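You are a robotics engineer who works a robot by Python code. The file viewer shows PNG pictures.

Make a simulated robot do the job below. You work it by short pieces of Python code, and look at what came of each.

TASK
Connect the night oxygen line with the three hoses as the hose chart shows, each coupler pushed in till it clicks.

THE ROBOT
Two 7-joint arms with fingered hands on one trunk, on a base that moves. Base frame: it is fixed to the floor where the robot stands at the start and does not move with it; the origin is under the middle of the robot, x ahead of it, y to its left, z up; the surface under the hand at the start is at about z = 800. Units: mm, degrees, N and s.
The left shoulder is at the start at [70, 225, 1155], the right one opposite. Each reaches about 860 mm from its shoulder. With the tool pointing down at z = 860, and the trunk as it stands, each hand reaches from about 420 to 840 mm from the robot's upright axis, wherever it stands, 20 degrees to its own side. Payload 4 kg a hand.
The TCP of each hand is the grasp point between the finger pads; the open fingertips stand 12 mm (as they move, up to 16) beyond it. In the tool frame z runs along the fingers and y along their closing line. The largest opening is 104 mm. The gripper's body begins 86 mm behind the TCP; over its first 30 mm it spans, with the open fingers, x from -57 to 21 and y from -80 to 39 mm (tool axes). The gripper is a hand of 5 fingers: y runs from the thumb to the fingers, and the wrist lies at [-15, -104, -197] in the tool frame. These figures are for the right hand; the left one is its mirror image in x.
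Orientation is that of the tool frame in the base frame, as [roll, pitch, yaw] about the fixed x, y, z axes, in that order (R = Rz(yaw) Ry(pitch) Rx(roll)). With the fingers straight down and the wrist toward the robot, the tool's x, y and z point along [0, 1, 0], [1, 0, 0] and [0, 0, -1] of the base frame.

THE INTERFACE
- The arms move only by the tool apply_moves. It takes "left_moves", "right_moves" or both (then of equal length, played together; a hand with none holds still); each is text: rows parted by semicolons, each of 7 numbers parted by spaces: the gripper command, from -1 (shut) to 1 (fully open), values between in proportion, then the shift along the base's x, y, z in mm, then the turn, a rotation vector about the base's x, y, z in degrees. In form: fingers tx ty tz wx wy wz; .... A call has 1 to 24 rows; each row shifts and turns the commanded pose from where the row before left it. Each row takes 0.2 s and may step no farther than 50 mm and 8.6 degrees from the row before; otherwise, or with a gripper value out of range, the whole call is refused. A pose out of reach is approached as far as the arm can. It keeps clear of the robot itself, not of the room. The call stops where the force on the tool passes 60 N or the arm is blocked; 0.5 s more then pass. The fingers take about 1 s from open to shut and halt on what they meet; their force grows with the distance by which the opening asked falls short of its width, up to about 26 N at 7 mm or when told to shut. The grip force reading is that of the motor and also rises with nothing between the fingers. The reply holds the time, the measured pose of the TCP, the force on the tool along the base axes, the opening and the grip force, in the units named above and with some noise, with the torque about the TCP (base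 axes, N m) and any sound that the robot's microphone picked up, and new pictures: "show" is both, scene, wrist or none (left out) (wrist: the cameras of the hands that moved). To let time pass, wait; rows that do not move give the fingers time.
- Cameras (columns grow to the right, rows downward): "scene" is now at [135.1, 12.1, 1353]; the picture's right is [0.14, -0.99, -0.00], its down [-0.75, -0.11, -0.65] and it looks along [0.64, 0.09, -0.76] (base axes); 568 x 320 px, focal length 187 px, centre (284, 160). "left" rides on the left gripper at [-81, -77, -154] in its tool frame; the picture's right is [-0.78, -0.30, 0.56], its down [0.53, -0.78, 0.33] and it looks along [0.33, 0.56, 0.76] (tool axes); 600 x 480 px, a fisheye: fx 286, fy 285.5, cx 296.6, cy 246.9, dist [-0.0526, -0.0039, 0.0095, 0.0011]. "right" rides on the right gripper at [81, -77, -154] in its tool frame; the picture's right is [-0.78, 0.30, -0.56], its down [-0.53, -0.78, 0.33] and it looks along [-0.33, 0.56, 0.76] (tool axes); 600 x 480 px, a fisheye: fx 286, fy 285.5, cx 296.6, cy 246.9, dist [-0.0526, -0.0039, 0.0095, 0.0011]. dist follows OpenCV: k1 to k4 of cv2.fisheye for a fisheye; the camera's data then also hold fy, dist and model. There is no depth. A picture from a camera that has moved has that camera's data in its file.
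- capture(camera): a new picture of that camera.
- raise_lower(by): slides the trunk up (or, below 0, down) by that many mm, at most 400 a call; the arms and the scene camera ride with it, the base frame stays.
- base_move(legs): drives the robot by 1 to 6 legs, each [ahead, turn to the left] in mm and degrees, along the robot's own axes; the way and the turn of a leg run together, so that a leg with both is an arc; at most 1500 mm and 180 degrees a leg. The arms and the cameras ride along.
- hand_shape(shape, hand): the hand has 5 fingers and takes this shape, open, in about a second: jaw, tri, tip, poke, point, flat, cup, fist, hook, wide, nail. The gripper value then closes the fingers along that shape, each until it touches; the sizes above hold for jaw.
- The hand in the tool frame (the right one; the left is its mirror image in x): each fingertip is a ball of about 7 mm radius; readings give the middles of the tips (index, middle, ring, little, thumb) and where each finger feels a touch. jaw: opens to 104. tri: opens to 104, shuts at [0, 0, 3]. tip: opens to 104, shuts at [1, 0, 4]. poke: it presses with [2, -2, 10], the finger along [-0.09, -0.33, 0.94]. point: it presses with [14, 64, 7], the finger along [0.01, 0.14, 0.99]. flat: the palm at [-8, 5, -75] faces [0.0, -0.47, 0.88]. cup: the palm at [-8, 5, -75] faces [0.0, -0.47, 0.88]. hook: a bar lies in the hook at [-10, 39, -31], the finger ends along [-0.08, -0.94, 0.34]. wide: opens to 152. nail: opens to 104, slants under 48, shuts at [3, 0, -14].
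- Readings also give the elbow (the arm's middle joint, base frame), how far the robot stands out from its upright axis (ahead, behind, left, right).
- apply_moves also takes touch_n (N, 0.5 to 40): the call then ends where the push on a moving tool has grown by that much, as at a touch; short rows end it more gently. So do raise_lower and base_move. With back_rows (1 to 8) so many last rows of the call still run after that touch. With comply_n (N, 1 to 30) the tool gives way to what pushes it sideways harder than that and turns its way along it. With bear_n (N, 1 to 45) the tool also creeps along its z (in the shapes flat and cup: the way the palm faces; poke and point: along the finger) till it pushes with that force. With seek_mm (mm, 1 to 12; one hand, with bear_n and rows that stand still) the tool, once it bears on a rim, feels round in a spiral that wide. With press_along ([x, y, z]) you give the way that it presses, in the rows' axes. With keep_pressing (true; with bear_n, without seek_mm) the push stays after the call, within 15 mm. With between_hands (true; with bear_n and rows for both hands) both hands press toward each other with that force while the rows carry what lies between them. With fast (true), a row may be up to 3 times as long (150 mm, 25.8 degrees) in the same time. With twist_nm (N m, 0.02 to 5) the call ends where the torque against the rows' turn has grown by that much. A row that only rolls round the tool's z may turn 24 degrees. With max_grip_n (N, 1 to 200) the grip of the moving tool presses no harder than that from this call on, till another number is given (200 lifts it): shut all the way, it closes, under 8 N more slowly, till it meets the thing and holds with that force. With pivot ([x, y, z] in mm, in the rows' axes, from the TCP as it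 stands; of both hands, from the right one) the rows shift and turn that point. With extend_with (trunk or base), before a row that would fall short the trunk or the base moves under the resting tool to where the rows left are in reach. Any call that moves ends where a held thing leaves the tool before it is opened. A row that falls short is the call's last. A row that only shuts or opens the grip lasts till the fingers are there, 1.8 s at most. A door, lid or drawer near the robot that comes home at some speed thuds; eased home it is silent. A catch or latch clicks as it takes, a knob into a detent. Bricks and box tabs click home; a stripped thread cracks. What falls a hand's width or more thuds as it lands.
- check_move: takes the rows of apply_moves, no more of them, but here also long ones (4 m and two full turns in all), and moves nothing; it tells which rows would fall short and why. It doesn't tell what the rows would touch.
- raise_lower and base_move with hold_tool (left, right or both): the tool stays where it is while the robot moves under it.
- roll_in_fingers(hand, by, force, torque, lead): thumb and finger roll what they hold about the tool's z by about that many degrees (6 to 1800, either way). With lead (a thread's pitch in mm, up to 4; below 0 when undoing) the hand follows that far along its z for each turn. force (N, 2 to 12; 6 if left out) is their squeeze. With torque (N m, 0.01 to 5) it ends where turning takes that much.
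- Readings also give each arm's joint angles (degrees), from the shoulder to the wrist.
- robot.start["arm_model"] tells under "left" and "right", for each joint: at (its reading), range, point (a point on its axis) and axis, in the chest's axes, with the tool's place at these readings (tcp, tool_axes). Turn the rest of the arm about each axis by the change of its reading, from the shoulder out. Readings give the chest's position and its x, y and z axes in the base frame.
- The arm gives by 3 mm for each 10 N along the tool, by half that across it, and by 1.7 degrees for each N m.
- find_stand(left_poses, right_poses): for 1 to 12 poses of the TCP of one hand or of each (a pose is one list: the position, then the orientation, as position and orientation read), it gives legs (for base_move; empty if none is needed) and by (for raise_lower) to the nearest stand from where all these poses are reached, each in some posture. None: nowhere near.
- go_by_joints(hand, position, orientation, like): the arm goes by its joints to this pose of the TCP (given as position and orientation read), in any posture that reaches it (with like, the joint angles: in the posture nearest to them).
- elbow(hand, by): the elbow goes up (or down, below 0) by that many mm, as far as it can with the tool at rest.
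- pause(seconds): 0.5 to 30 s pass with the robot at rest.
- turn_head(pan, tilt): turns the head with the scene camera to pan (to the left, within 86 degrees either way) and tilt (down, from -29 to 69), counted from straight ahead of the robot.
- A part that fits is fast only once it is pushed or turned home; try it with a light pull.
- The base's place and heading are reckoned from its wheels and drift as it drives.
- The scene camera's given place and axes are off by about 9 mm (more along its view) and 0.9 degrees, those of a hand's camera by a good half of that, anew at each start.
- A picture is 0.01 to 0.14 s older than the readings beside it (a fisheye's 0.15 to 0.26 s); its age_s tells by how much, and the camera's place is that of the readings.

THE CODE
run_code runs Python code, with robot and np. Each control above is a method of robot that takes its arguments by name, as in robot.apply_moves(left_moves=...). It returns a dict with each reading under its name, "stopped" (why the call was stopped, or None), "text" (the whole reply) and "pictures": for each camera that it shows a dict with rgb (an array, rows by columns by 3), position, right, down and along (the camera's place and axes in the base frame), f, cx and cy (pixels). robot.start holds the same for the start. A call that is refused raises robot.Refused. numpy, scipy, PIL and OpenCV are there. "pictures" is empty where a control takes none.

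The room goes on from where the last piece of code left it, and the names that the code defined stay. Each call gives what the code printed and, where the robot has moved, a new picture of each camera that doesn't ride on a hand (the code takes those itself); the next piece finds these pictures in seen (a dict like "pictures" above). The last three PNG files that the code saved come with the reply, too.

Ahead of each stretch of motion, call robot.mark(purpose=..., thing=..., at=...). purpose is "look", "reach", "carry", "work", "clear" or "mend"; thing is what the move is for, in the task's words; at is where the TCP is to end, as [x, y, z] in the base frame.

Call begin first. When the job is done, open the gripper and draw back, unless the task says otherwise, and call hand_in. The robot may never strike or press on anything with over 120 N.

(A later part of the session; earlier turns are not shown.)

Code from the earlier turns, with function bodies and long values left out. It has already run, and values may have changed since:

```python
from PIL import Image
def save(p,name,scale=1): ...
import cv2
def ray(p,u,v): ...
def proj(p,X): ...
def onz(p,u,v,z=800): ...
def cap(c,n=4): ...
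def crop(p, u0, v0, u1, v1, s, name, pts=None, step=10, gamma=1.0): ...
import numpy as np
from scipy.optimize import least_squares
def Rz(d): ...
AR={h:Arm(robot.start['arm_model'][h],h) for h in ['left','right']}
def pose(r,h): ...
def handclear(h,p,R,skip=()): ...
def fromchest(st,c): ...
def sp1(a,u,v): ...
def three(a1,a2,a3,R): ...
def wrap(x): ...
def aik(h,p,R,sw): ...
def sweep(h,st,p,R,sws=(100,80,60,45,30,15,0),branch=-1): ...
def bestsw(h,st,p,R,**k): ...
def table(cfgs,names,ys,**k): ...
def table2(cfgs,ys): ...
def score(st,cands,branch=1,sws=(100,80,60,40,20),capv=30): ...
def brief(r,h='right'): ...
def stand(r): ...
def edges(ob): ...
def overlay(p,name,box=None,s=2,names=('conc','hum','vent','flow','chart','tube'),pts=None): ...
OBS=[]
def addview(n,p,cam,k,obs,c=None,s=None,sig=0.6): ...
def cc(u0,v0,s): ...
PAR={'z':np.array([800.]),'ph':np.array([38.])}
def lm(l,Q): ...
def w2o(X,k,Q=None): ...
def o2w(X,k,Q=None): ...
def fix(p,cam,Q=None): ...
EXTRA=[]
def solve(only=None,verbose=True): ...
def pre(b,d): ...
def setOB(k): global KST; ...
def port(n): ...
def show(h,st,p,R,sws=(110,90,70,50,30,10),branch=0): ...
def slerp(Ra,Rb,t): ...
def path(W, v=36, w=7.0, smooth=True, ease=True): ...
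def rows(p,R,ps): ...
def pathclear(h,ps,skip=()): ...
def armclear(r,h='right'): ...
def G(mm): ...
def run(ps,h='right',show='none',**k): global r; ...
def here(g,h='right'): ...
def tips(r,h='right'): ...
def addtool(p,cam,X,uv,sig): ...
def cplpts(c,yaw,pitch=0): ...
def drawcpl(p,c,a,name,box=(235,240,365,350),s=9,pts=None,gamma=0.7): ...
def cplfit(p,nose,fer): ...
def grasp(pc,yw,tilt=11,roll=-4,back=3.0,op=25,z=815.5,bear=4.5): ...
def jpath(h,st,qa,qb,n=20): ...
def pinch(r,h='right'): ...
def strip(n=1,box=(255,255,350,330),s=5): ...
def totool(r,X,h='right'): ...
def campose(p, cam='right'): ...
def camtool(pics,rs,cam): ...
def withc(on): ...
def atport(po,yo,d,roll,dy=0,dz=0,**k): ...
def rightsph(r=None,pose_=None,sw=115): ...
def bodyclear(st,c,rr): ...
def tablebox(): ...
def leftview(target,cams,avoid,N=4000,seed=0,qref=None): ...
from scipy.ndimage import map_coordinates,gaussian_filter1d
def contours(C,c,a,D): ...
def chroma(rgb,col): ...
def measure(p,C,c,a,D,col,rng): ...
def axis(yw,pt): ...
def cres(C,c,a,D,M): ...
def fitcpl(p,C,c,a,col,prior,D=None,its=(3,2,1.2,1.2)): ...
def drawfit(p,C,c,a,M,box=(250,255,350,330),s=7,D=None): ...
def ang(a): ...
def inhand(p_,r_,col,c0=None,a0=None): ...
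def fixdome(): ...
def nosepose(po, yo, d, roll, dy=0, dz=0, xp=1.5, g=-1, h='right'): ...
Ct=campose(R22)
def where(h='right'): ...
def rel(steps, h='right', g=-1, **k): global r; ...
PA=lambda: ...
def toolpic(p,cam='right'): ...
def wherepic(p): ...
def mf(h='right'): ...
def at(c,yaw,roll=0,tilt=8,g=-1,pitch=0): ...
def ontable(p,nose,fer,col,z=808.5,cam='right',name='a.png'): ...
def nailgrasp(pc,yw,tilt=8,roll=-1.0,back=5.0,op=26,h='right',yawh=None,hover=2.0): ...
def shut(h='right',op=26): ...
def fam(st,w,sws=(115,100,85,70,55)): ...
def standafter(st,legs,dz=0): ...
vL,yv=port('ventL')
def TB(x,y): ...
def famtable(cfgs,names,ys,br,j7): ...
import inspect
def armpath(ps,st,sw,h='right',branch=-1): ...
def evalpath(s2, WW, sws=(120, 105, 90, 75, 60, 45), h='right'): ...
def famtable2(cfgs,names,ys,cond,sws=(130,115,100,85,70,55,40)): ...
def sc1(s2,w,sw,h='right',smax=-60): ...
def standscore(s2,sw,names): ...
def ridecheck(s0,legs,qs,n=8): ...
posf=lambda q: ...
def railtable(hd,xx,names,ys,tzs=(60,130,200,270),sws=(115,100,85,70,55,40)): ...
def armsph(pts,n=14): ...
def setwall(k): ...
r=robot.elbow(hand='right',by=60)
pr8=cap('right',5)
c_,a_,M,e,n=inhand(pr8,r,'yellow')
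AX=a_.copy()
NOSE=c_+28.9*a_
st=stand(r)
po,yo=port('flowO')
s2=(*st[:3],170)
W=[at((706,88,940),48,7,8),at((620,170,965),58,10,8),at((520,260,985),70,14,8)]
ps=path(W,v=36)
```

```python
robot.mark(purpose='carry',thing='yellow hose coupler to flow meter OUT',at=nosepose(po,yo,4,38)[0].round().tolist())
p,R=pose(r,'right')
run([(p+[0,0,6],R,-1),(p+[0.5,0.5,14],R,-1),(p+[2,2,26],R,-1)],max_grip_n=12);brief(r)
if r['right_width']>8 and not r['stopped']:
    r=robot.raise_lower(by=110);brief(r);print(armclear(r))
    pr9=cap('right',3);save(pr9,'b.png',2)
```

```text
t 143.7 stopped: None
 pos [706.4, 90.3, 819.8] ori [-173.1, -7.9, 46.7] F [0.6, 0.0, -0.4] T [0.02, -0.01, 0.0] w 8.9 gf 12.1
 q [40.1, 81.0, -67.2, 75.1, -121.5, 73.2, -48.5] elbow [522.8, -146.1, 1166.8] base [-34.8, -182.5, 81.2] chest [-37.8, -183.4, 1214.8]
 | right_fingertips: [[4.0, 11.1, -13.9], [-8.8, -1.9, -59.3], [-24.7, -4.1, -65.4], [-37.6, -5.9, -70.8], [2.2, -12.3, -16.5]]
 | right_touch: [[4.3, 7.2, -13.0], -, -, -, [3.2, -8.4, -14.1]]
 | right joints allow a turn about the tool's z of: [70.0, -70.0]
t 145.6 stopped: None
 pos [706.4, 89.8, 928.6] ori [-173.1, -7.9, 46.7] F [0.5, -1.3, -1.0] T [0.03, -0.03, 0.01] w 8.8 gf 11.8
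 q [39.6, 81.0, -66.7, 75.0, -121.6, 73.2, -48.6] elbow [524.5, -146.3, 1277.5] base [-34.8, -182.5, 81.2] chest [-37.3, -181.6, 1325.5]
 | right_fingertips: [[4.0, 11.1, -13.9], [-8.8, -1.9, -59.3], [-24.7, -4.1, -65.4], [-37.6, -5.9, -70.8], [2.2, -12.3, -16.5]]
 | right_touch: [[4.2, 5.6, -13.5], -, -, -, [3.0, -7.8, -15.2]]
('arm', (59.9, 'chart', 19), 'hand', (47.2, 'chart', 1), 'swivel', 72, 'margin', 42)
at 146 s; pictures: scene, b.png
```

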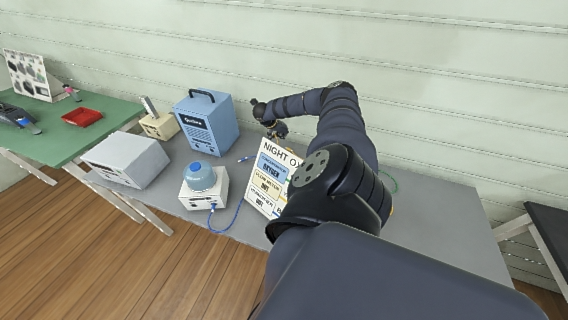

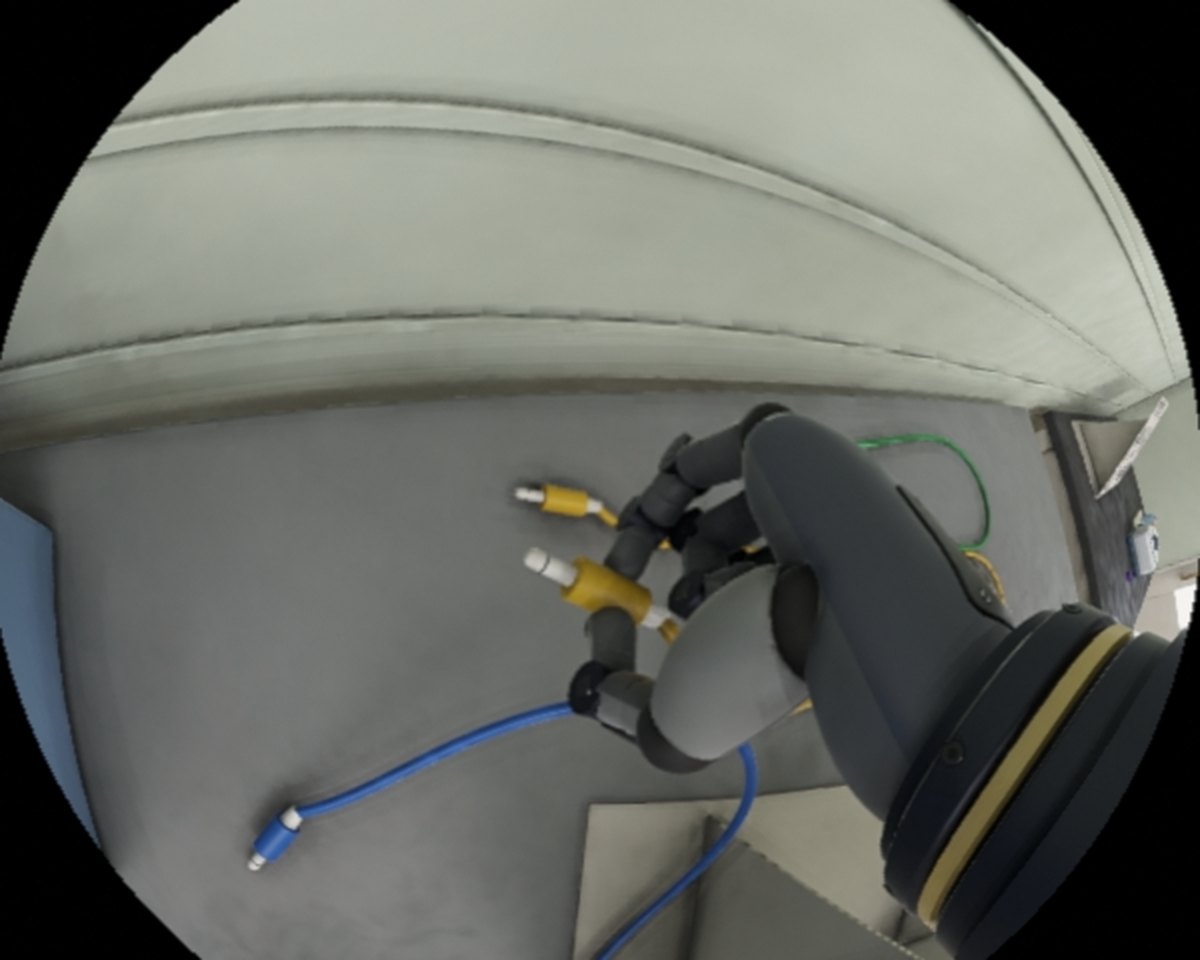

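```python
st=stand(r)
W=[here(-1),at((640,180,950),56,10,8),at((508,275,990),70,14,8)]
ps=path(W,v=30);print(pathclear('right',ps),min(a[3][0][1] for a in armpath(ps,st,95,branch=1)))
run(ps);brief(r);print(armclear(r))
pr10=cap('right',4);save(pr10,'b.png',2);ps10=cap('scene',6);crop(ps10,170,80,330,240,6,'c.png')
```

```text
(24.5, 'dome', 15, 10) 51.1
t 148.7 stopped: None
 pos [505.9, 275.0, 975.9] ori [-165.9, -7.8, 68.1] F [-0.3, -0.7, 0.4] T [-0.02, 0.01, 0.03] w 9.0 gf 12.4
 q [53.3, 62.1, -63.1, 88.0, -129.0, 91.1, -51.2] elbow [497.2, -50.9, 1229.4] base [-34.8, -182.5, 81.2] chest [-37.5, -182.0, 1325.5]
 | right_fingertips: [[4.0, 11.1, -13.9], [-8.8, -1.9, -59.3], [-24.7, -4.1, -65.4], [-37.6, -5.9, -70.8], [2.9, -12.7, -14.9]]
 | right_touch: [[3.1, 6.9, -12.2], -, -, -, [3.1, -8.2, -14.0]]
 | right joints allow a turn about the tool's z of: [250.0, -90.0]
('arm', (113.6, 'chart', 7), 'hand', (24.9, 'dome', 15), 'swivel', 97, 'margin', 24)
at 149 s; pictures: scene, b.png, c.png
```

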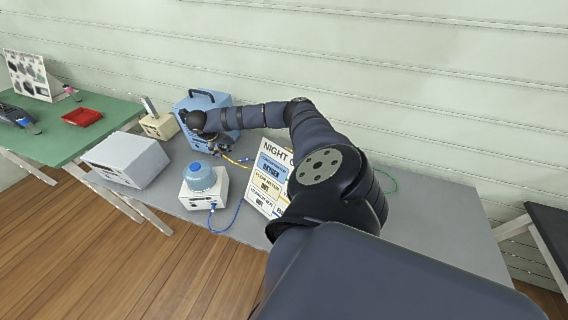

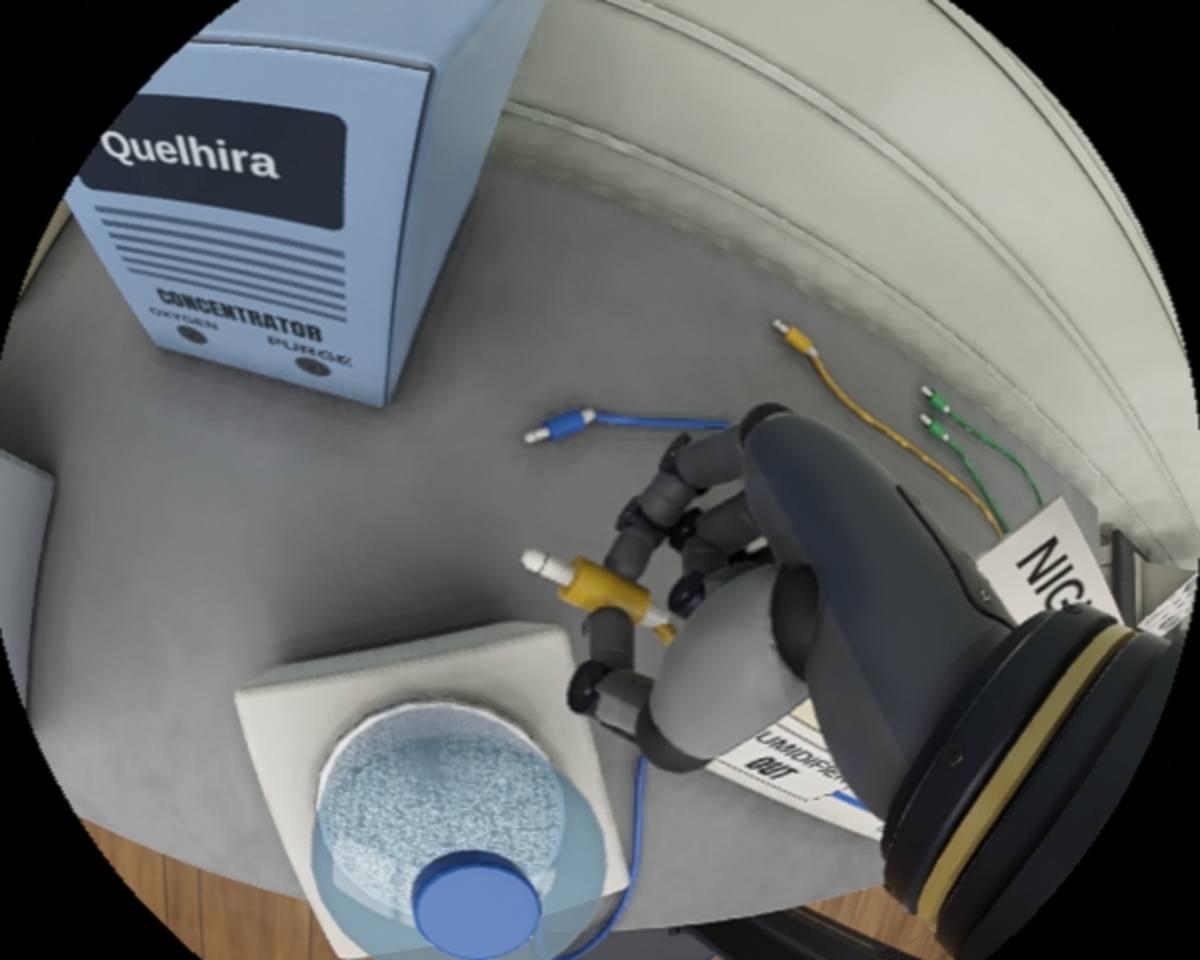

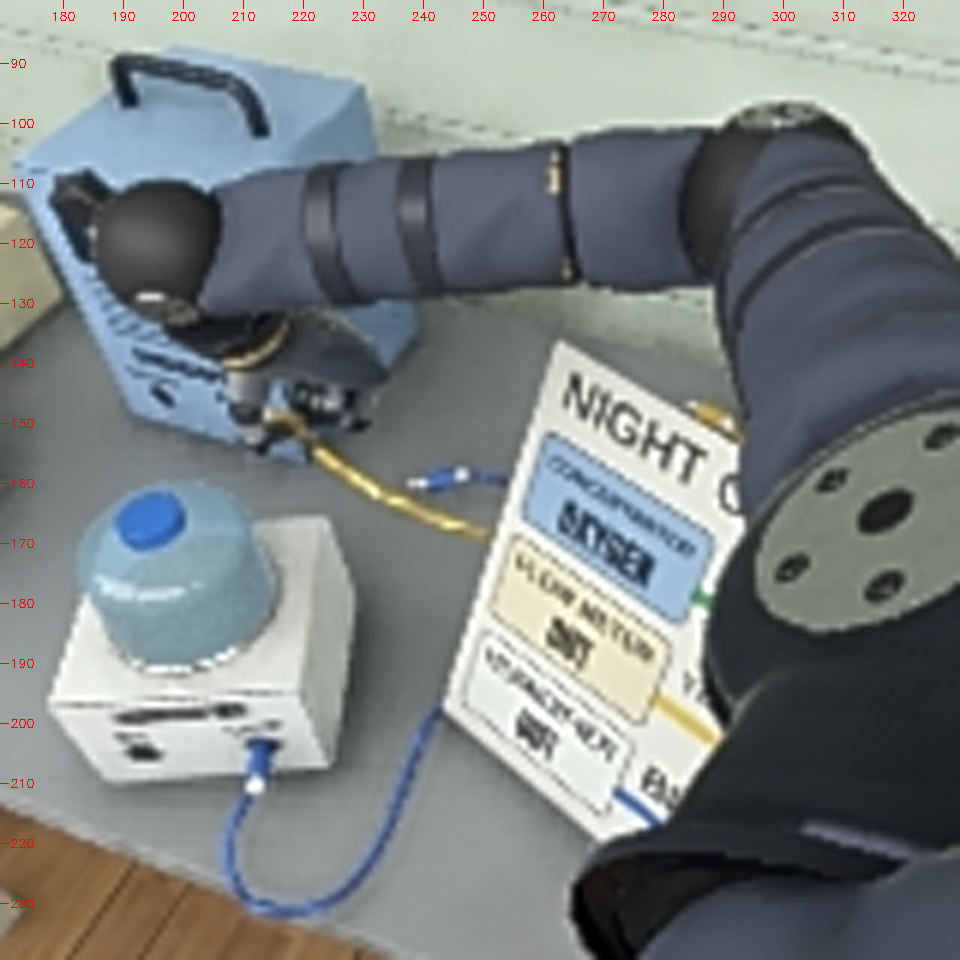

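```python
st=stand(r);qs={'right':np.array(r['right_joint angles']),'left':np.array(r['left_joint angles'])}
print(ridecheck(st,[[510,0]],qs,n=60),fromchest(standafter(st,[[510,0]]),AR['right'].fk(qs['right'])[0]))
print(onz(fix(pr10,'right'),565/2,424/2,808),onz(fix(pr10,'right'),528/2,438/2,808))
r=robot.base_move(legs=[[510,0]]);brief(r)
pr11=cap('right',6);pl11=cap('left',6);ps11=cap('scene',6)
overlay(fix(pr11,'right'),'a.png',s=2);save(pl11,'b.png',2);save(ps11,'c.png',2)
```

```text
(23.3, 'dome2') [583.9 778.1 976.5]
[635.8 245.7 808. ] [620.5 270.1 808. ]
t 152.1 stopped: None
 pos [581.4, 762.7, 976.4] ori [-165.9, -7.8, 68.1] F [-0.2, 0.2, 0.7] T [0.0, 0.01, 0.02] w 9.0 gf 12.1
 q [53.4, 62.1, -63.1, 88.0, -129.0, 91.1, -51.2] elbow [569.1, 436.0, 1233.0] base [38.3, 301.6, 81.2] chest [37.6, 306.2, 1324.4]
 | right_fingertips: [[4.0, 11.1, -13.9], [-8.8, -1.9, -59.3], [-24.7, -4.1, -65.4], [-37.6, -5.9, -70.8], [2.9, -12.7, -14.9]]
 | right_touch: [[3.8, 5.6, -11.7], -, -, -, [2.8, -8.8, -13.6]]
at 152 s; pictures: scene, a.png, b.png, c.png
```

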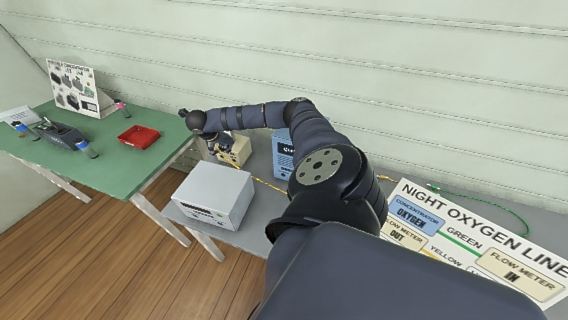

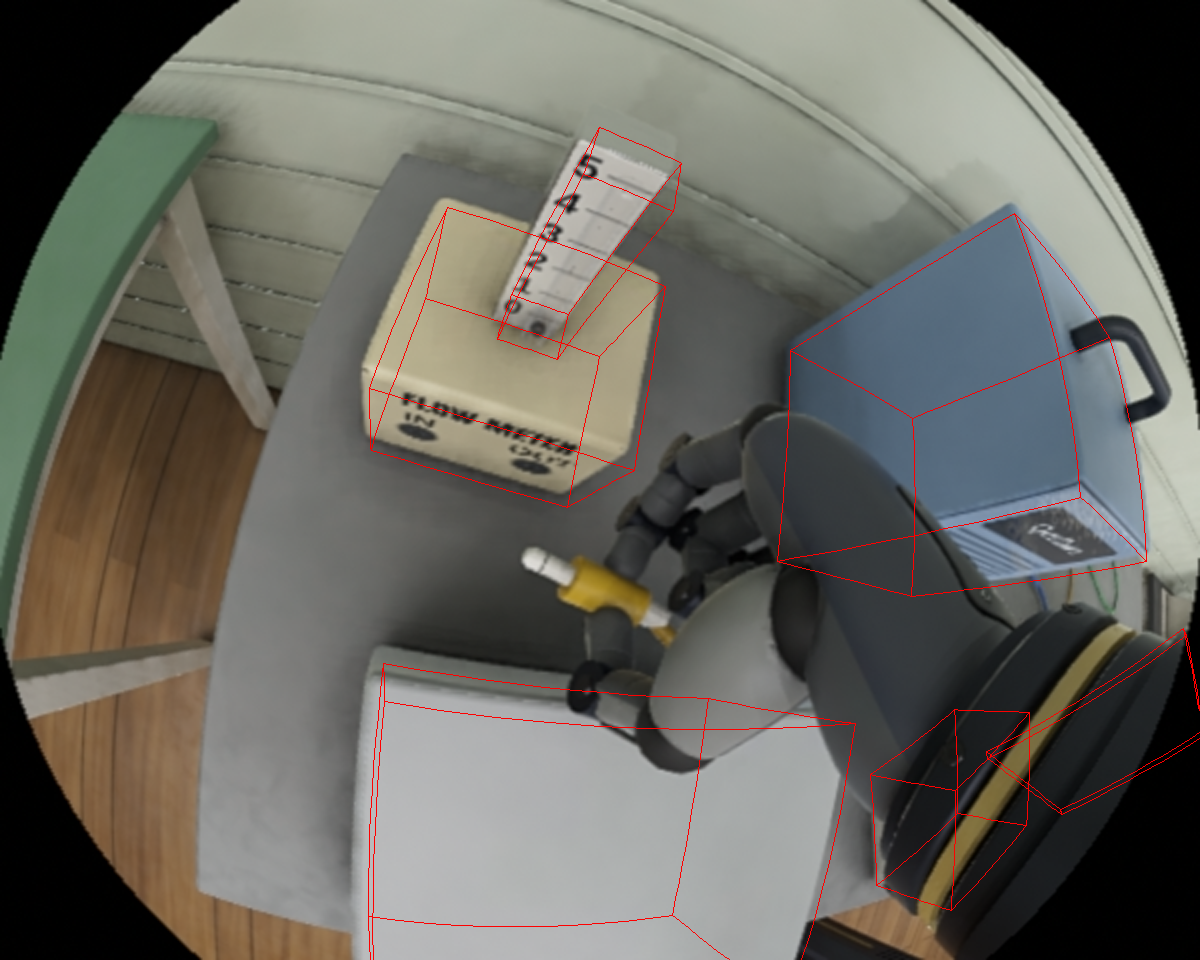

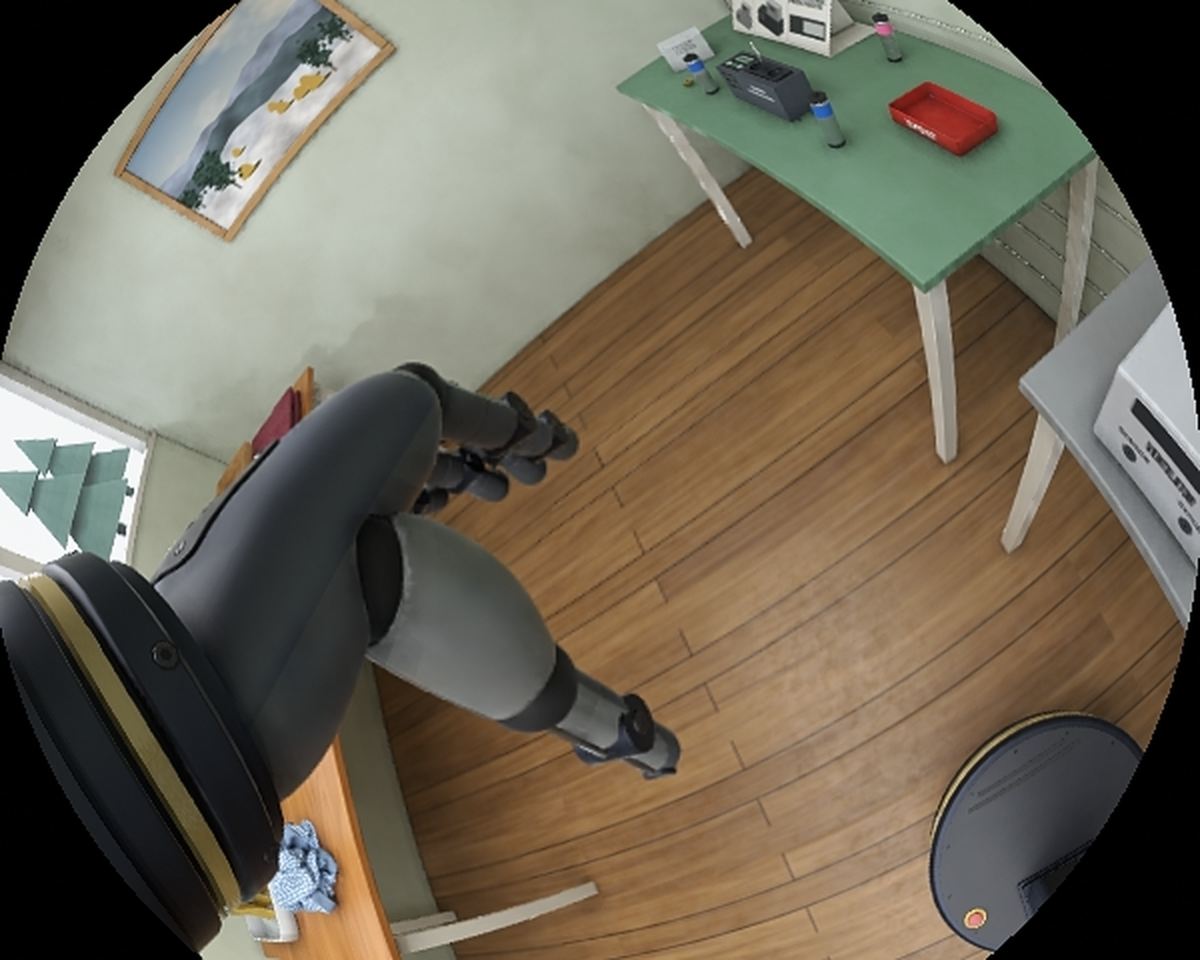

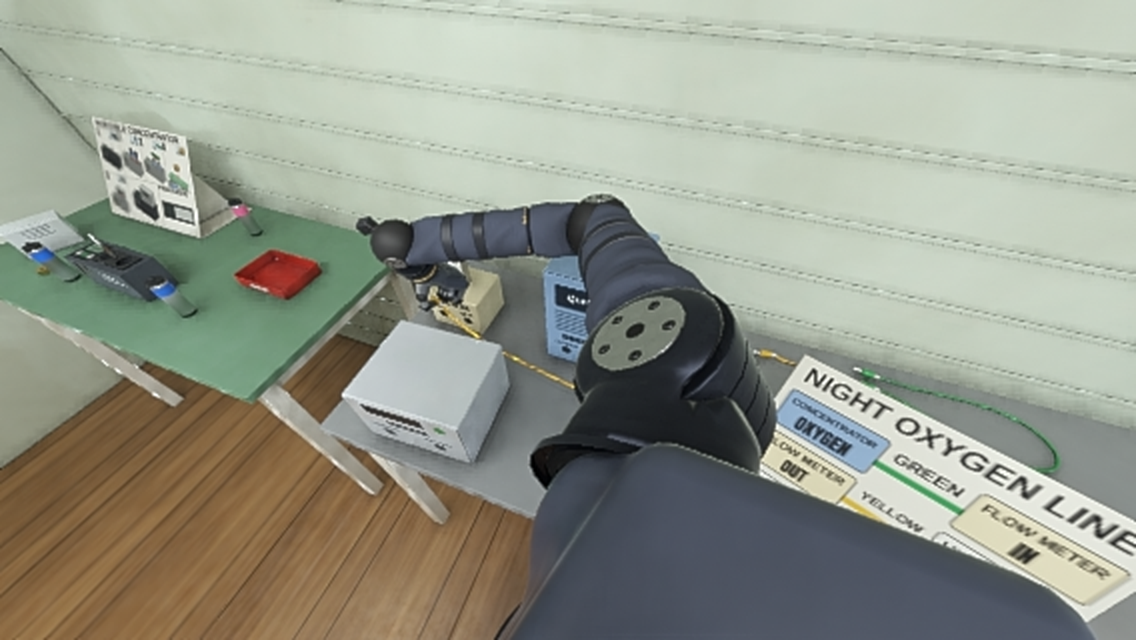

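```python
def rectface(p,cam,o,yaw,w,h0,h1,res=0.25,left=0):
    # front view of a face: o = a point on the face, w = half width
    C=fix(p,cam);ys=np.arange(w,-w,-res)+left;zs=np.arange(h1,h0,-res);Y,Z=np.meshgrid(ys,zs)
    P=o+np.stack([0*Y,Y,Z],-1).reshape(-1,3)@Rz(yaw).T;uv=proj(C,P).astype(np.float32)
    return cv2.remap(p['rgb'],uv[:,0].reshape(Y.shape),uv[:,1].reshape(Y.shape),cv2.INTER_CUBIC)
def discfit(p,cam,uv0,yaw,dist,rad=12.0,C=None):
    # centre of a dark port disc in the picture, by its rim
    C=C or fix(p,cam);lum=p['rgb'].astype(float).mean(2);d=ray(C,*uv0);d=d/np.linalg.norm(d) if np.ndim(d)==1 else d
    X=np.array(C['position'])+d*dist;t=np.radians(np.arange(0,360,7.5));cir=np.stack([0*t,np.cos(t),np.sin(t)],1)@Rz(yaw).T;tan=np.stack([0*t,-np.sin(t),np.cos(t)],1)@Rz(yaw).T
    for rg in (2.5,1.5,1.2):
        U=proj(C,X+rad*cir);T=proj(C,X+rad*cir+0.05*tan)-U;N=np.stack([T[:,1],-T[:,0]],1);N/=np.linalg.norm(N,axis=1)[:,None];N*=np.sign(((U-U.mean(0))*N).sum(1))[:,None]
        ts=np.arange(-rg-1,rg+1.01,0.1);S=map_coordinates(lum,(U[:,None]+ts[None,:,None]*N[:,None])[...,::-1].transpose(2,0,1),order=3)
        g=gaussian_filter1d(S,4,order=1,axis=1)[:,10:-10];j=g.argmax(1);M=U+ts[10:-10][j][:,None]*N;wt=g.max(1);wt=np.clip(wt/np.median(wt),0,1)
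        X=least_squares(lambda X:np.r_[wt*((proj(C,X+rad*cir)-M)*N).sum(1)/0.2,(np.linalg.norm(X-C['position'])-dist)/30],X,loss='soft_l1').x
    e=((proj(C,X+rad*cir)-M)*N).sum(1)
    return proj(C,X)[0],X,float(np.sqrt(np.median(e**2)))
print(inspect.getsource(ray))
uO,XO,e=discfit(pr11,'right',(530.5/2-.5,467/2-.5),-6,315);print(uO,XO,e)
uI,XI,e=discfit(pr11,'right',(417/2-.5,433/2-.5),-6,315);print(uI,XI,e)
c_=crop(pr11,170,170,330,260,7,'a.png',pts=None)
pl12=cap('left',16)
crop(pl12,535,185,600,290,10,'b.png',gamma=0.7)
pv,yv=port('ventL');pv2=port('ventR')[0]
Image.fromarray(rectface(pl12,'left',(pv+pv2)/2+[12,0,0],yv,125,-40,70,res=0.25)).save('c.png')
```

```text
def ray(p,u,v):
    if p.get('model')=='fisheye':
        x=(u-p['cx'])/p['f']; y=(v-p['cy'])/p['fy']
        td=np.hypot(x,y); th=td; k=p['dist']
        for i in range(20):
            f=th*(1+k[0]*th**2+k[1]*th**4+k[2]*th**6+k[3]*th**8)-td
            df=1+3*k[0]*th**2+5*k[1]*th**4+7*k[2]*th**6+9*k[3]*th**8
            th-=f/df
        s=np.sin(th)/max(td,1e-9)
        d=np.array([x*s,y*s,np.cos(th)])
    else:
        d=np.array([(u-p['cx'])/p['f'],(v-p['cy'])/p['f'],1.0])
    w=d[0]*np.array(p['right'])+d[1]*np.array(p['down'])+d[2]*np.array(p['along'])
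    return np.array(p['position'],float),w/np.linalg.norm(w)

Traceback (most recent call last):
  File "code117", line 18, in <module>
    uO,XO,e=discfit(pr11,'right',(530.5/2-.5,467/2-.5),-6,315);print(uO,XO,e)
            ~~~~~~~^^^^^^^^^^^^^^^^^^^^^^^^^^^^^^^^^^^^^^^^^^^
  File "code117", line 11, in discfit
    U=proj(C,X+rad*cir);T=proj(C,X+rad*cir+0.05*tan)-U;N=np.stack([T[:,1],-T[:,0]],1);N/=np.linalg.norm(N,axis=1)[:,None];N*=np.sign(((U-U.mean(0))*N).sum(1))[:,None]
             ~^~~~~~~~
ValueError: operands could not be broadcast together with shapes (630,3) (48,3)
at 152 s; pictures: none, as the robot has not moved
```

```python
def discfit(p,cam,uv0,yaw,dist,rad=12.0,C=None):
    C=C or fix(p,cam);lum=p['rgb'].astype(float).mean(2);o,d=ray(C,*uv0)
    X=o+d*dist;t=np.radians(np.arange(0,360,7.5));cir=np.stack([0*t,np.cos(t),np.sin(t)],1)@Rz(yaw).T;tan=np.stack([0*t,-np.sin(t),np.cos(t)],1)@Rz(yaw).T
    for rg in (2.0,1.5,1.2):
        U=proj(C,X+rad*cir);T=proj(C,X+rad*cir+0.05*tan)-U;N=np.stack([T[:,1],-T[:,0]],1);N/=np.linalg.norm(N,axis=1)[:,None];N*=np.sign(((U-U.mean(0))*N).sum(1))[:,None]
        ts=np.arange(-rg-1,rg+1.01,0.1);S=map_coordinates(lum,(U[:,None]+ts[None,:,None]*N[:,None])[...,::-1].transpose(2,0,1),order=3)
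        g=gaussian_filter1d(S,4,order=1,axis=1)[:,10:-10];j=g.argmax(1);M=U+ts[10:-10][j][:,None]*N;wt=g.max(1);wt=np.clip(wt/np.median(wt),0,1)
        X=least_squares(lambda X:np.r_[wt*((proj(C,X+rad*cir)-M)*N).sum(1)/0.2,(np.linalg.norm(X-o)-dist)/30],X,loss='soft_l1').x
    e=((proj(C,X+rad*cir)-M)*N).sum(1)
    return proj(C,X)[0],X,float(np.sqrt(np.median(e**2)))
uO,XO,e=discfit(pr11,'right',(530.5/2-.5,467/2-.5),-6,315);print(uO,XO,e)
uI,XI,e=discfit(pr11,'right',(417/2-.5,433/2-.5),-6,315);print(uI,XI,e)
c_=crop(pr11,170,170,330,260,7,'a.png',pts=None)
pl12=cap('left',16)
crop(pl12,535,185,600,290,10,'b.png',gamma=0.7)
pv,yv=port('ventL');pv2=port('ventR')[0]
Image.fromarray(rectface(pl12,'left',(pv+pv2)/2+[12,0,0],yv,125,-40,70,res=0.25)).save('c.png')
```

```text
[265.1 233. ] [667.6 761.1 836.6] 0.15075377609562604
[208.1 215.7] [676.8 832.5 833.2] 0.09857728275440429
at 152 s; pictures: a.png, b.png, c.png
```

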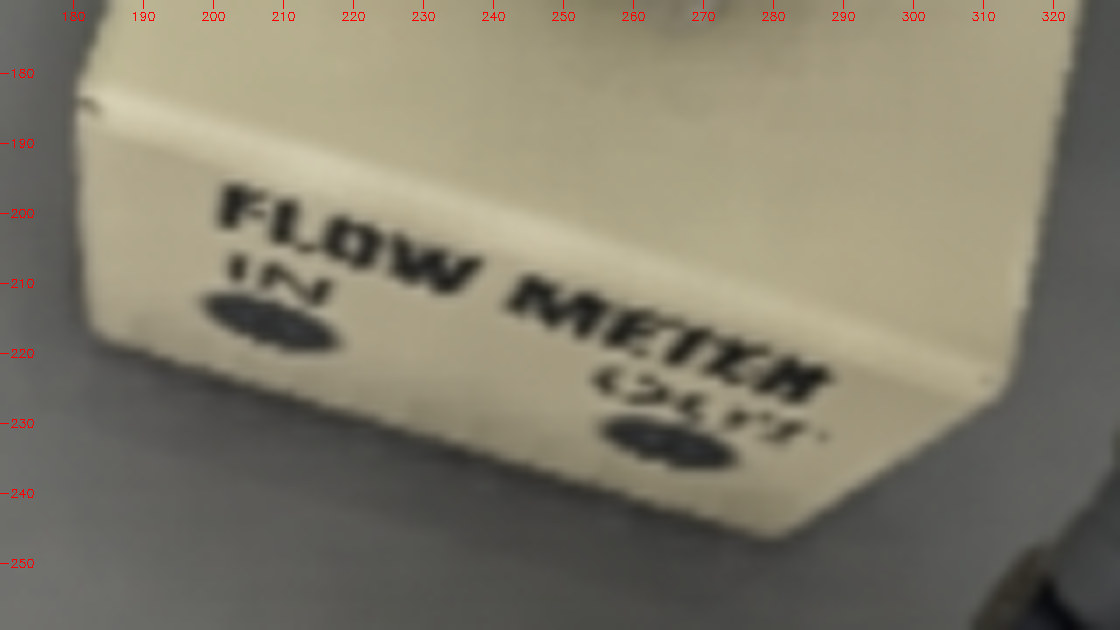

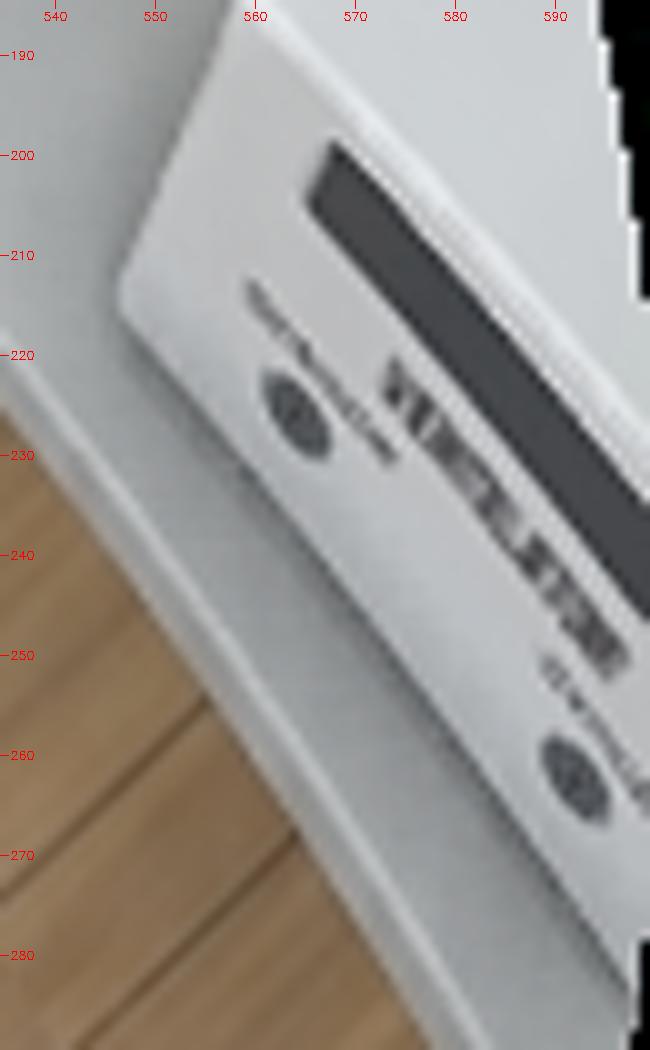

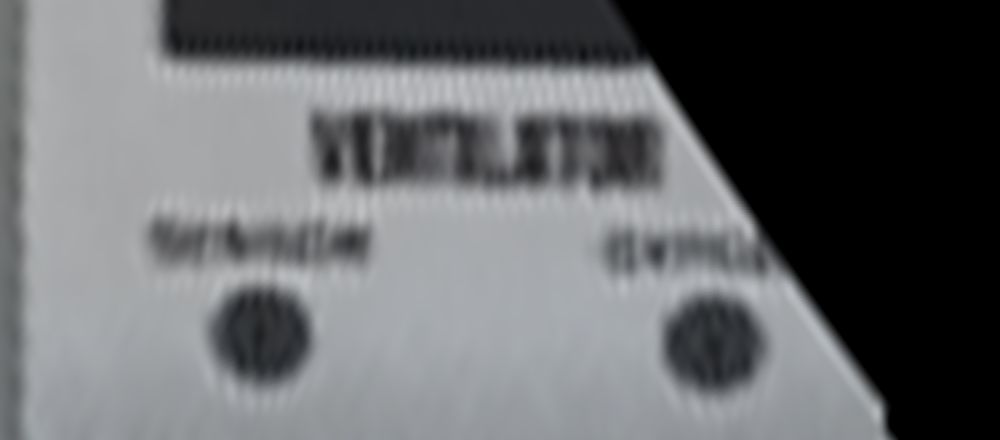

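```python
C=fix(pr11,'right');A=onz(C,*uO,845);B=onz(C,*uI,845);print(A,B,np.linalg.norm(A-B),ang(B-A)[0]-90)
u1,X1,e=discfit(pr10,'right',(192/2-.5,334/2-.5),-5,340);u2,X2,e2=discfit(pr10,'right',(313/2-.5,367/2-.5),-5,320);print(u1,X1,e,u2,X2,e2)
C=fix(pr10,'right');A1=onz(C,*u1,845);B1=onz(C,*u2,845);print(A1,B1,np.linalg.norm(A1-B1),ang(A1-B1)[0]-90,port('conc'))
v1,Y1,e=discfit(pl12,'left',(564,226),-2,760);v2,Y2,e2=discfit(pl12,'left',(592,262.5),-2,790);print(v1,Y1,e,v2,Y2,e2)
addview('r10',pr10,'right',2,{'conc.pL':(*u1,0.25),'conc.pR':(*u2,0.25)})
addview('r10',pr10,'right',2,{'conc.FTR':(431,68),'conc.FBR':(387,406),'hum.BTL':(235,691),'hum.BTR':(566,627),'chartTL':(1061,497),'vent.BTR':(53,476)},s=2,sig=1.0)
addview('r11',pr11,'right',3,{'flow.pL':(*uI,0.25),'flow.pR':(*uO,0.25)})
addview('r11',pr11,'right',3,{'flow.FTL':(362,366),'flow.FTR':(629,450),'flow.FBR':(561,494),'flow.FBL':(364,435),'flow.BTL':(441,197),'flow.BTR':(662,275),'conc.BTL':(1011,203),'conc.BBL':(788,340),'conc.FTL':(1079,484),'conc.FTR':(1149,551),'vent.BBL':(375,646)},s=2,sig=1.0)
addview('l12',pl12,'left',3,{'vent.pL':(*v1,0.3),'vent.pR':(*v2,0.3)})
addview('s11',ps11,'scene',3,{'vent.FTL':(342,392),'vent.FTR':(457,431),'vent.BTR':(501,344),'vent.BTL':(399,320),'vent.FBR':(472,461),'vent.BBR':(510,385),'chartTL':(807,355),'flow.BTR':(498,273),'conc.FTL':(545,269)},s=2,sig=0.7)
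old={k:v.copy() for k,v in PAR.items()}
solve(only=['st3'],verbose=False);print(PAR['st3']);setOB(3);print(port('flowO'),port('flowI'))
solve();setOB(3);fixdome();setwall(3);print(port('flowO'),port('flowI'))
C=fix(pr11,'right');A=onz(C,*uO,845);B=onz(C,*uI,845);print(A,B,np.linalg.norm(A-B),ang(B-A)[0]-90)
overlay(C,'a.png',s=2)
```

```text
[665.1 763.1 845. ] [673.  832.7 845. ] 70.00251681493195 -6.5
[ 95.6 167. ] [639.7 510.1 835.9] 0.09313246758333134 [155.9 183. ] [630.3 417.7 837. ] 0.09106961089671645
[635.7 505.6 845. ] [627. 416. 845.] 90.01040754620209 -5.599999999999994 (array([634. , 501.7, 844.6]), np.float64(-5.649668755020717))
[564.2 226.1] [354.8 786.8 844.7] 0.09664473876381585 [592.1 262.5] [349.9 676.5 843.6] 0.08815920650749498
[-10.   27.8   2.3]
(array([665.1, 763. , 844.6]), np.float64(-6.56398845979546)) (array([673.1, 832.7, 844.6]), np.float64(-6.56398845979546))
S1 rms 0.34 []
S0 rms 0.38 []
S3 rms 0.49 [('hum.BBL', [-0.2, 1.9])]
R3 rms 0.81 [('b1', [1.1, 0.9]), ('b2', [1.4, 1.1])]
L0 rms 1.06 [('hum.BTR', [-3.6, 0.7]), ('hum.BTL', [-0.3, -3.3])]
R0 rms 0.47 []
L3 rms 0.77 []
R4 rms 1.59 [('conc.FBR', [-3.4, -0.1]), ('conc.BBR', [-4.1, -2.1]), ('hum.BBR', [-4.0, -0.6])]
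R21 rms 0.63 []
R15 rms 0.64 []
R12 rms 2.13 [('conc.pR', [0.9, 1.5]), ('conc.FBR', [1.3, 3.6])]
r4 rms 0.88 []
r10 rms 16.91 [('conc.FTR', [1.8, 3.3]), ('hum.BTL', [2.9, 1.9]), ('vent.BTR', [-61.1, -28.4])]
r11 rms 0.79 []
l12 rms 0.20 []
s11 rms 0.75 []
z [802.81] +- [0.9]
ph [39.36] +- [0.7]
conc [636.11, 341.1, -8.13, 184.85, 196.12, 262.72] +- [0.7, 0.8, 0.2, 0.9, 1.0, 0.8]
conc_p [138.79, 48.94] +- [0.7, 0.6]
hum [364.84, 201.13, 16.53, 155.57, 148.09, 102.74] +- [0.6, 0.6, 0.2, 0.7, 0.7, 0.9]
hum_p [118.4, 37.82] +- [0.6, 0.5]
vent [369.35, 601.88, -4.96, 228.61, 186.95, 146.58] +- [1.0, 1.1, 0.2, 1.0, 0.9, 1.2]
vent_p [169.7, 59.46] +- [1.0, 1.1]
flow [686.13, 700.57, -8.8, 136.07, 115.5, 107.07] +- [1.0, 1.1, 0.3, 0.9, 1.3, 1.3]
flow_p [103.0, 32.74] +- [0.7, 0.7]
cam_scene [-4.17, -1.67, -13.74, -0.18, 0.08, -0.92] +- [1.4, 1.6, 0.8, 0.1, 0.1, 0.1]
cam_left [0.38, 9.07, 3.74, -0.39, -0.07, 0.19] +- [1.3, 1.6, 1.2, 0.2, 0.1, 0.1]
cam_right [-2.65, -4.42, -3.86, -0.4, 0.03, -0.17] +- [0.6, 0.5, 0.8, 0.1, 0.1, 0.1]
st1 [-30.16, 9.67, 0.81] +- [0.5, 0.6, 0.1]
st2 [-15.3, 23.6, 2.55] +- [0.6, 0.7, 0.2]
st3 [-12.66, 25.38, 2.18] +- [1.1, 1.0, 0.2]
(array([665.7, 761.5, 842.2]), np.float64(-6.614174559172239)) (array([673.8, 831.3, 842.2]), np.float64(-6.614174559172239))
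[664.8 762.2 845. ] [672.8 831.3 845. ] 69.60199830568136 -6.599999999999994
at 152 s; pictures: a.png
```

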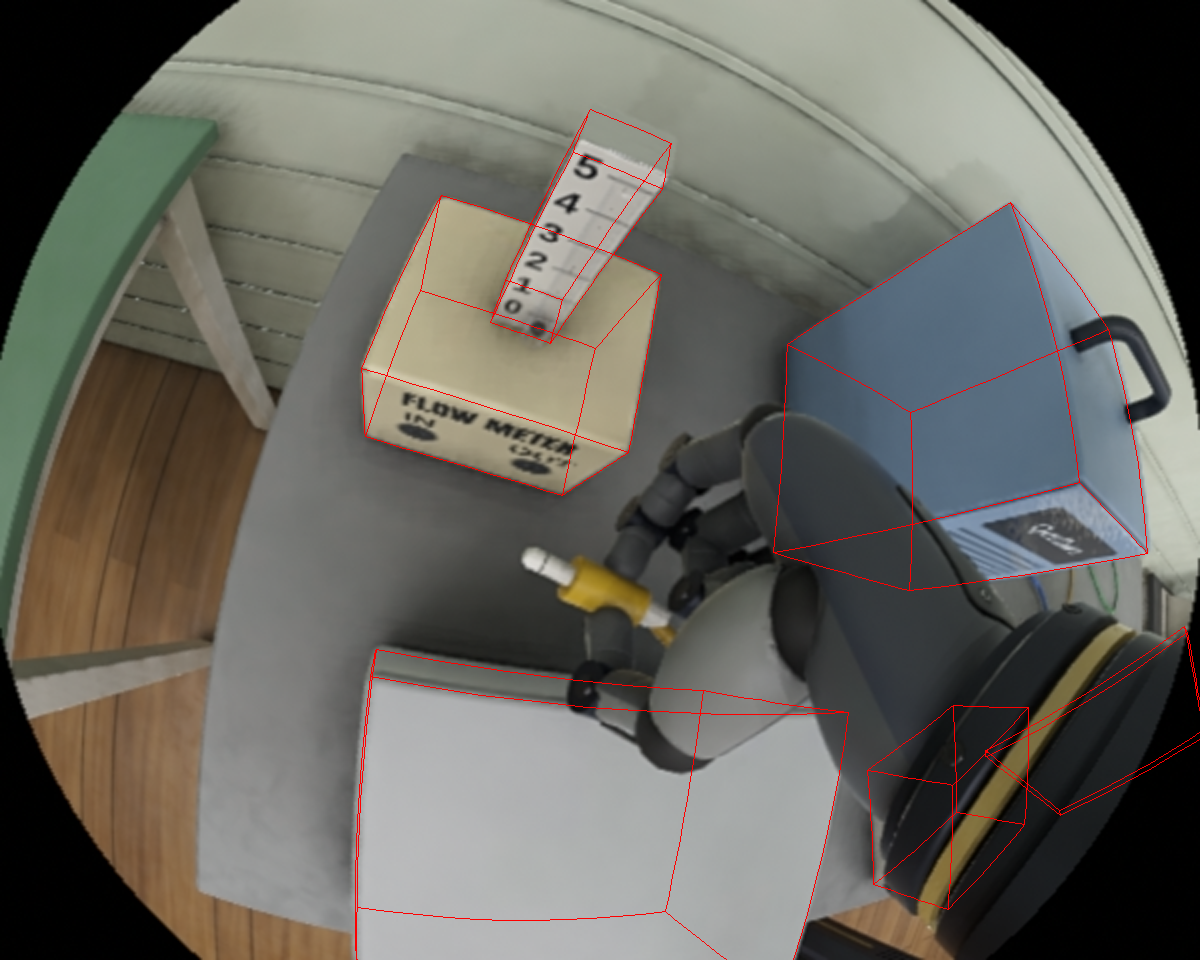

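```python
OBS[:]=[(o[0],'vent.BBR',*o[2:]) if o[:2]==('r10','vent.BTR') else o for o in OBS]
PAR.update({k:v.copy() for k,v in old.items()})
EXTRA.append(lambda Q:[(Q[n+'_p'][0]-Q[n+'_p'][1]-s)/0.3 for n,s in (('hum',80),('vent',110),('flow',70),('conc',90))])
solve(only=['st2','st3','conc','conc_p','vent','vent_p','flow','flow_p']);setOB(3);fixdome();setwall(3);print(port('flowO'),port('flowI'))
c_,a_,M,e,n=inhand(pr11,r,'yellow');print(c_,ang(a_),e,n,'pinch',pinch(r));AX=a_.copy();NOSE=c_+28.9*a_;PP=pinch(r);print(NOSE)
po=np.array([665.1,763.1,845.]);yo=-6.5
withc(False);st=stand(r)
for d,dz in ((45,115),(20,80),(8,50),(6,0),(0,0),(-16,0),(-21,0)):
    w=nosepose(po,yo,d,38,dz=dz);print(d,dz,handclear('right',*w[:2]),handclear('right',*w[:2],skip=('vent',)),Rz(-yo)@(w[0]+w[1]@Ct['position']-po),fam(st,w,sws=(100,85)))
```

```text
S1 rms 0.33 []
S0 rms 0.36 []
S3 rms 0.52 [('vent.FTR', [0.1, 1.5]), ('hum.BBL', [0.1, 2.1])]
R3 rms 0.83 [('b2', [1.0, 1.0])]
L0 rms 0.96 [('hum.BTR', [-3.1, 1.2]), ('hum.BTL', [0.1, -2.7])]
R0 rms 0.36 []
L3 rms 0.76 []
R4 rms 1.45 [('conc.FBR', [-3.1, -0.2]), ('conc.BBR', [-3.7, -2.2]), ('hum.BBR', [-3.5, 0.2])]
R21 rms 0.65 []
R15 rms 0.75 [('conc.pR', [0.3, -1.0])]
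R12 rms 2.15 [('conc.pR', [0.9, 1.1]), ('conc.FBR', [1.6, 3.7])]
r4 rms 1.51 [('conc.FTR', [0.1, -2.8]), ('chartTL', [-1.0, -3.6]), ('footL', [0.8, -2.9])]
r10 rms 2.11 [('conc.FTR', [2.2, 4.2]), ('hum.BTL', [3.1, 2.7]), ('vent.BBR', [2.7, 3.0])]
r11 rms 0.90 []
l12 rms 0.69 [('vent.pR', [0.5, -1.1])]
s11 rms 0.84 [('chartTL', [-1.8, -1.3])]
conc [633.81, 340.41, -8.12, 184.49, 195.56, 262.19] +- [0.3, 0.5, 0.2, 0.8, 1.0, 0.6]
conc_p [138.71, 48.8] +- [0.6, 0.5]
vent [368.25, 601.01, -4.68, 227.14, 187.45, 146.95] +- [0.6, 0.7, 0.2, 1.0, 0.8, 1.0]
vent_p [168.47, 58.51] +- [0.9, 1.0]
flow [684.16, 699.36, -8.92, 135.98, 115.38, 106.71] +- [0.5, 0.7, 0.2, 0.9, 1.2, 1.3]
flow_p [102.94, 32.9] +- [0.7, 0.7]
st2 [-13.97, 25.68, 2.45] +- [0.4, 0.4, 0.1]
st3 [-10.02, 27.72, 2.41] +- [0.7, 0.4, 0.1]
(array([665.2, 763. , 844.6]), np.float64(-6.509544869014785)) (array([673.1, 832.6, 844.6]), np.float64(-6.509544869014785))
[  7.9  -1.4 -12.8] [-2.5  6.4] 0.10541592367325706 70 pinch [  3.5  -0.8 -14.4]
[36.6 -2.6 -9.5]
45 115 (-10.0, 'vent', 12) (80.9, 'flow', 9) [-11.5 -37.1 281.8] 100:m31/c99/J7 20 85:m40/c99/J7 23
20 80 (-3.4, 'vent', 8) (46.1, 'flow', 9) [ 13.5 -37.1 246.8] 100:m35/c90/J7 14 85:m44/c99/J7 17
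8 50 (7.3, 'vent', 5) (33.8, 'flow', 9) [ 25.5 -37.1 216.8] 100:m39/c75/J7 11 85:m47/c88/J7 14
6 0 (9.3, 'vent', 5) (28.4, 'flow', 13) [ 27.5 -37.1 166.8] 100:m45/c64/J7 7 85:m51/c70/J7 11
0 0 (15.3, 'vent', 5) (22.4, 'flow', 13) [ 33.5 -37.1 166.8] 100:m45/c62/J7 6 85:m52/c68/J7 9
-16 0 (6.7, 'flow', 13) (6.7, 'flow', 13) [ 49.5 -37.1 166.8] 100:m45/c57/J7 3 85:m51/c63/J7 6
-21 0 (1.8, 'flow', 13) (1.8, 'flow', 13) [ 54.5 -37.1 166.8] 100:m46/c55/J7 2 85:m50/c62/J7 5
at 152 s; pictures: none, as the robot has not moved
```

```python
withc(True)
W=[here(-1),at((600,768,985),25,28,8),nosepose(po,yo,13,38,dz=100),nosepose(po,yo,7,38,dz=45)]
ps=path(W,v=30,w=7.5)
for o in armpath(ps,st,97,branch=1): print(o)
p,R=pose(r,'right');print(robot.check_move(right_moves=rows(p,R,ps))['text'].split('\n')[0])
```

```text
(0, [583.0, 764.0, 976.0], (39.0, 'vent'), [(23, 125.5, [53.0, 62.0, -62.0, 87.0, -128.0, 92.0, -48.0])])
(1, [585.0, 765.0, 975.0], (40.3, 'vent'), [(23, 126.5, [54.0, 61.0, -63.0, 85.0, -126.0, 92.0, -43.0])])
(2, [587.0, 767.0, 974.0], (41.5, 'vent'), [(23, 127.5, [55.0, 61.0, -63.0, 84.0, -123.0, 92.0, -37.0])])
(3, [590.0, 768.0, 974.0], (41.5, 'vent'), [(23, 128.3, [55.0, 61.0, -63.0, 82.0, -121.0, 92.0, -31.0])])
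(4, [592.0, 770.0, 973.0], (41.2, 'vent'), [(24, 129.0, [55.0, 61.0, -63.0, 81.0, -118.0, 91.0, -25.0])])
(5, [594.0, 772.0, 972.0], (35.6, 'vent'), [(25, 129.3, [56.0, 61.0, -63.0, 79.0, -116.0, 90.0, -19.0])])
(6, [597.0, 773.0, 969.0], (29.5, 'vent'), [(26, 127.3, [55.0, 61.0, -63.0, 78.0, -114.0, 89.0, -14.0])])
(7, [601.0, 774.0, 962.0], (21.7, 'vent'), [(27, 122.6, [54.0, 61.0, -62.0, 77.0, -113.0, 88.0, -7.0])])
(8, [606.0, 774.0, 954.0], (14.5, 'vent'), [(30, 116.6, [52.0, 60.0, -61.0, 76.0, -113.0, 85.0, -1.0])])
(9, [611.0, 775.0, 945.0], (10.9, 'vent'), [(32, 110.3, [51.0, 60.0, -60.0, 75.0, -113.0, 83.0, 5.0])])
(10, [616.0, 776.0, 935.0], (7.4, 'vent'), [(34, 103.1, [49.0, 60.0, -59.0, 74.0, -113.0, 81.0, 11.0])])
(11, [620.0, 776.0, 916.0], (5.7, 'vent'), [(37, 92.6, [47.0, 59.0, -58.0, 72.0, -113.0, 78.0, 13.0])])
(12, [623.0, 775.0, 889.0], (7.1, 'vent'), [(40, 80.1, [45.0, 56.0, -58.0, 68.0, -115.0, 75.0, 12.0])])
(13, [624.0, 775.0, 878.0], (8.3, 'vent'), [(41, 75.5, [44.0, 55.0, -58.0, 66.0, -115.0, 74.0, 12.0])])
every row is in reach
at 152 s; pictures: scene
```

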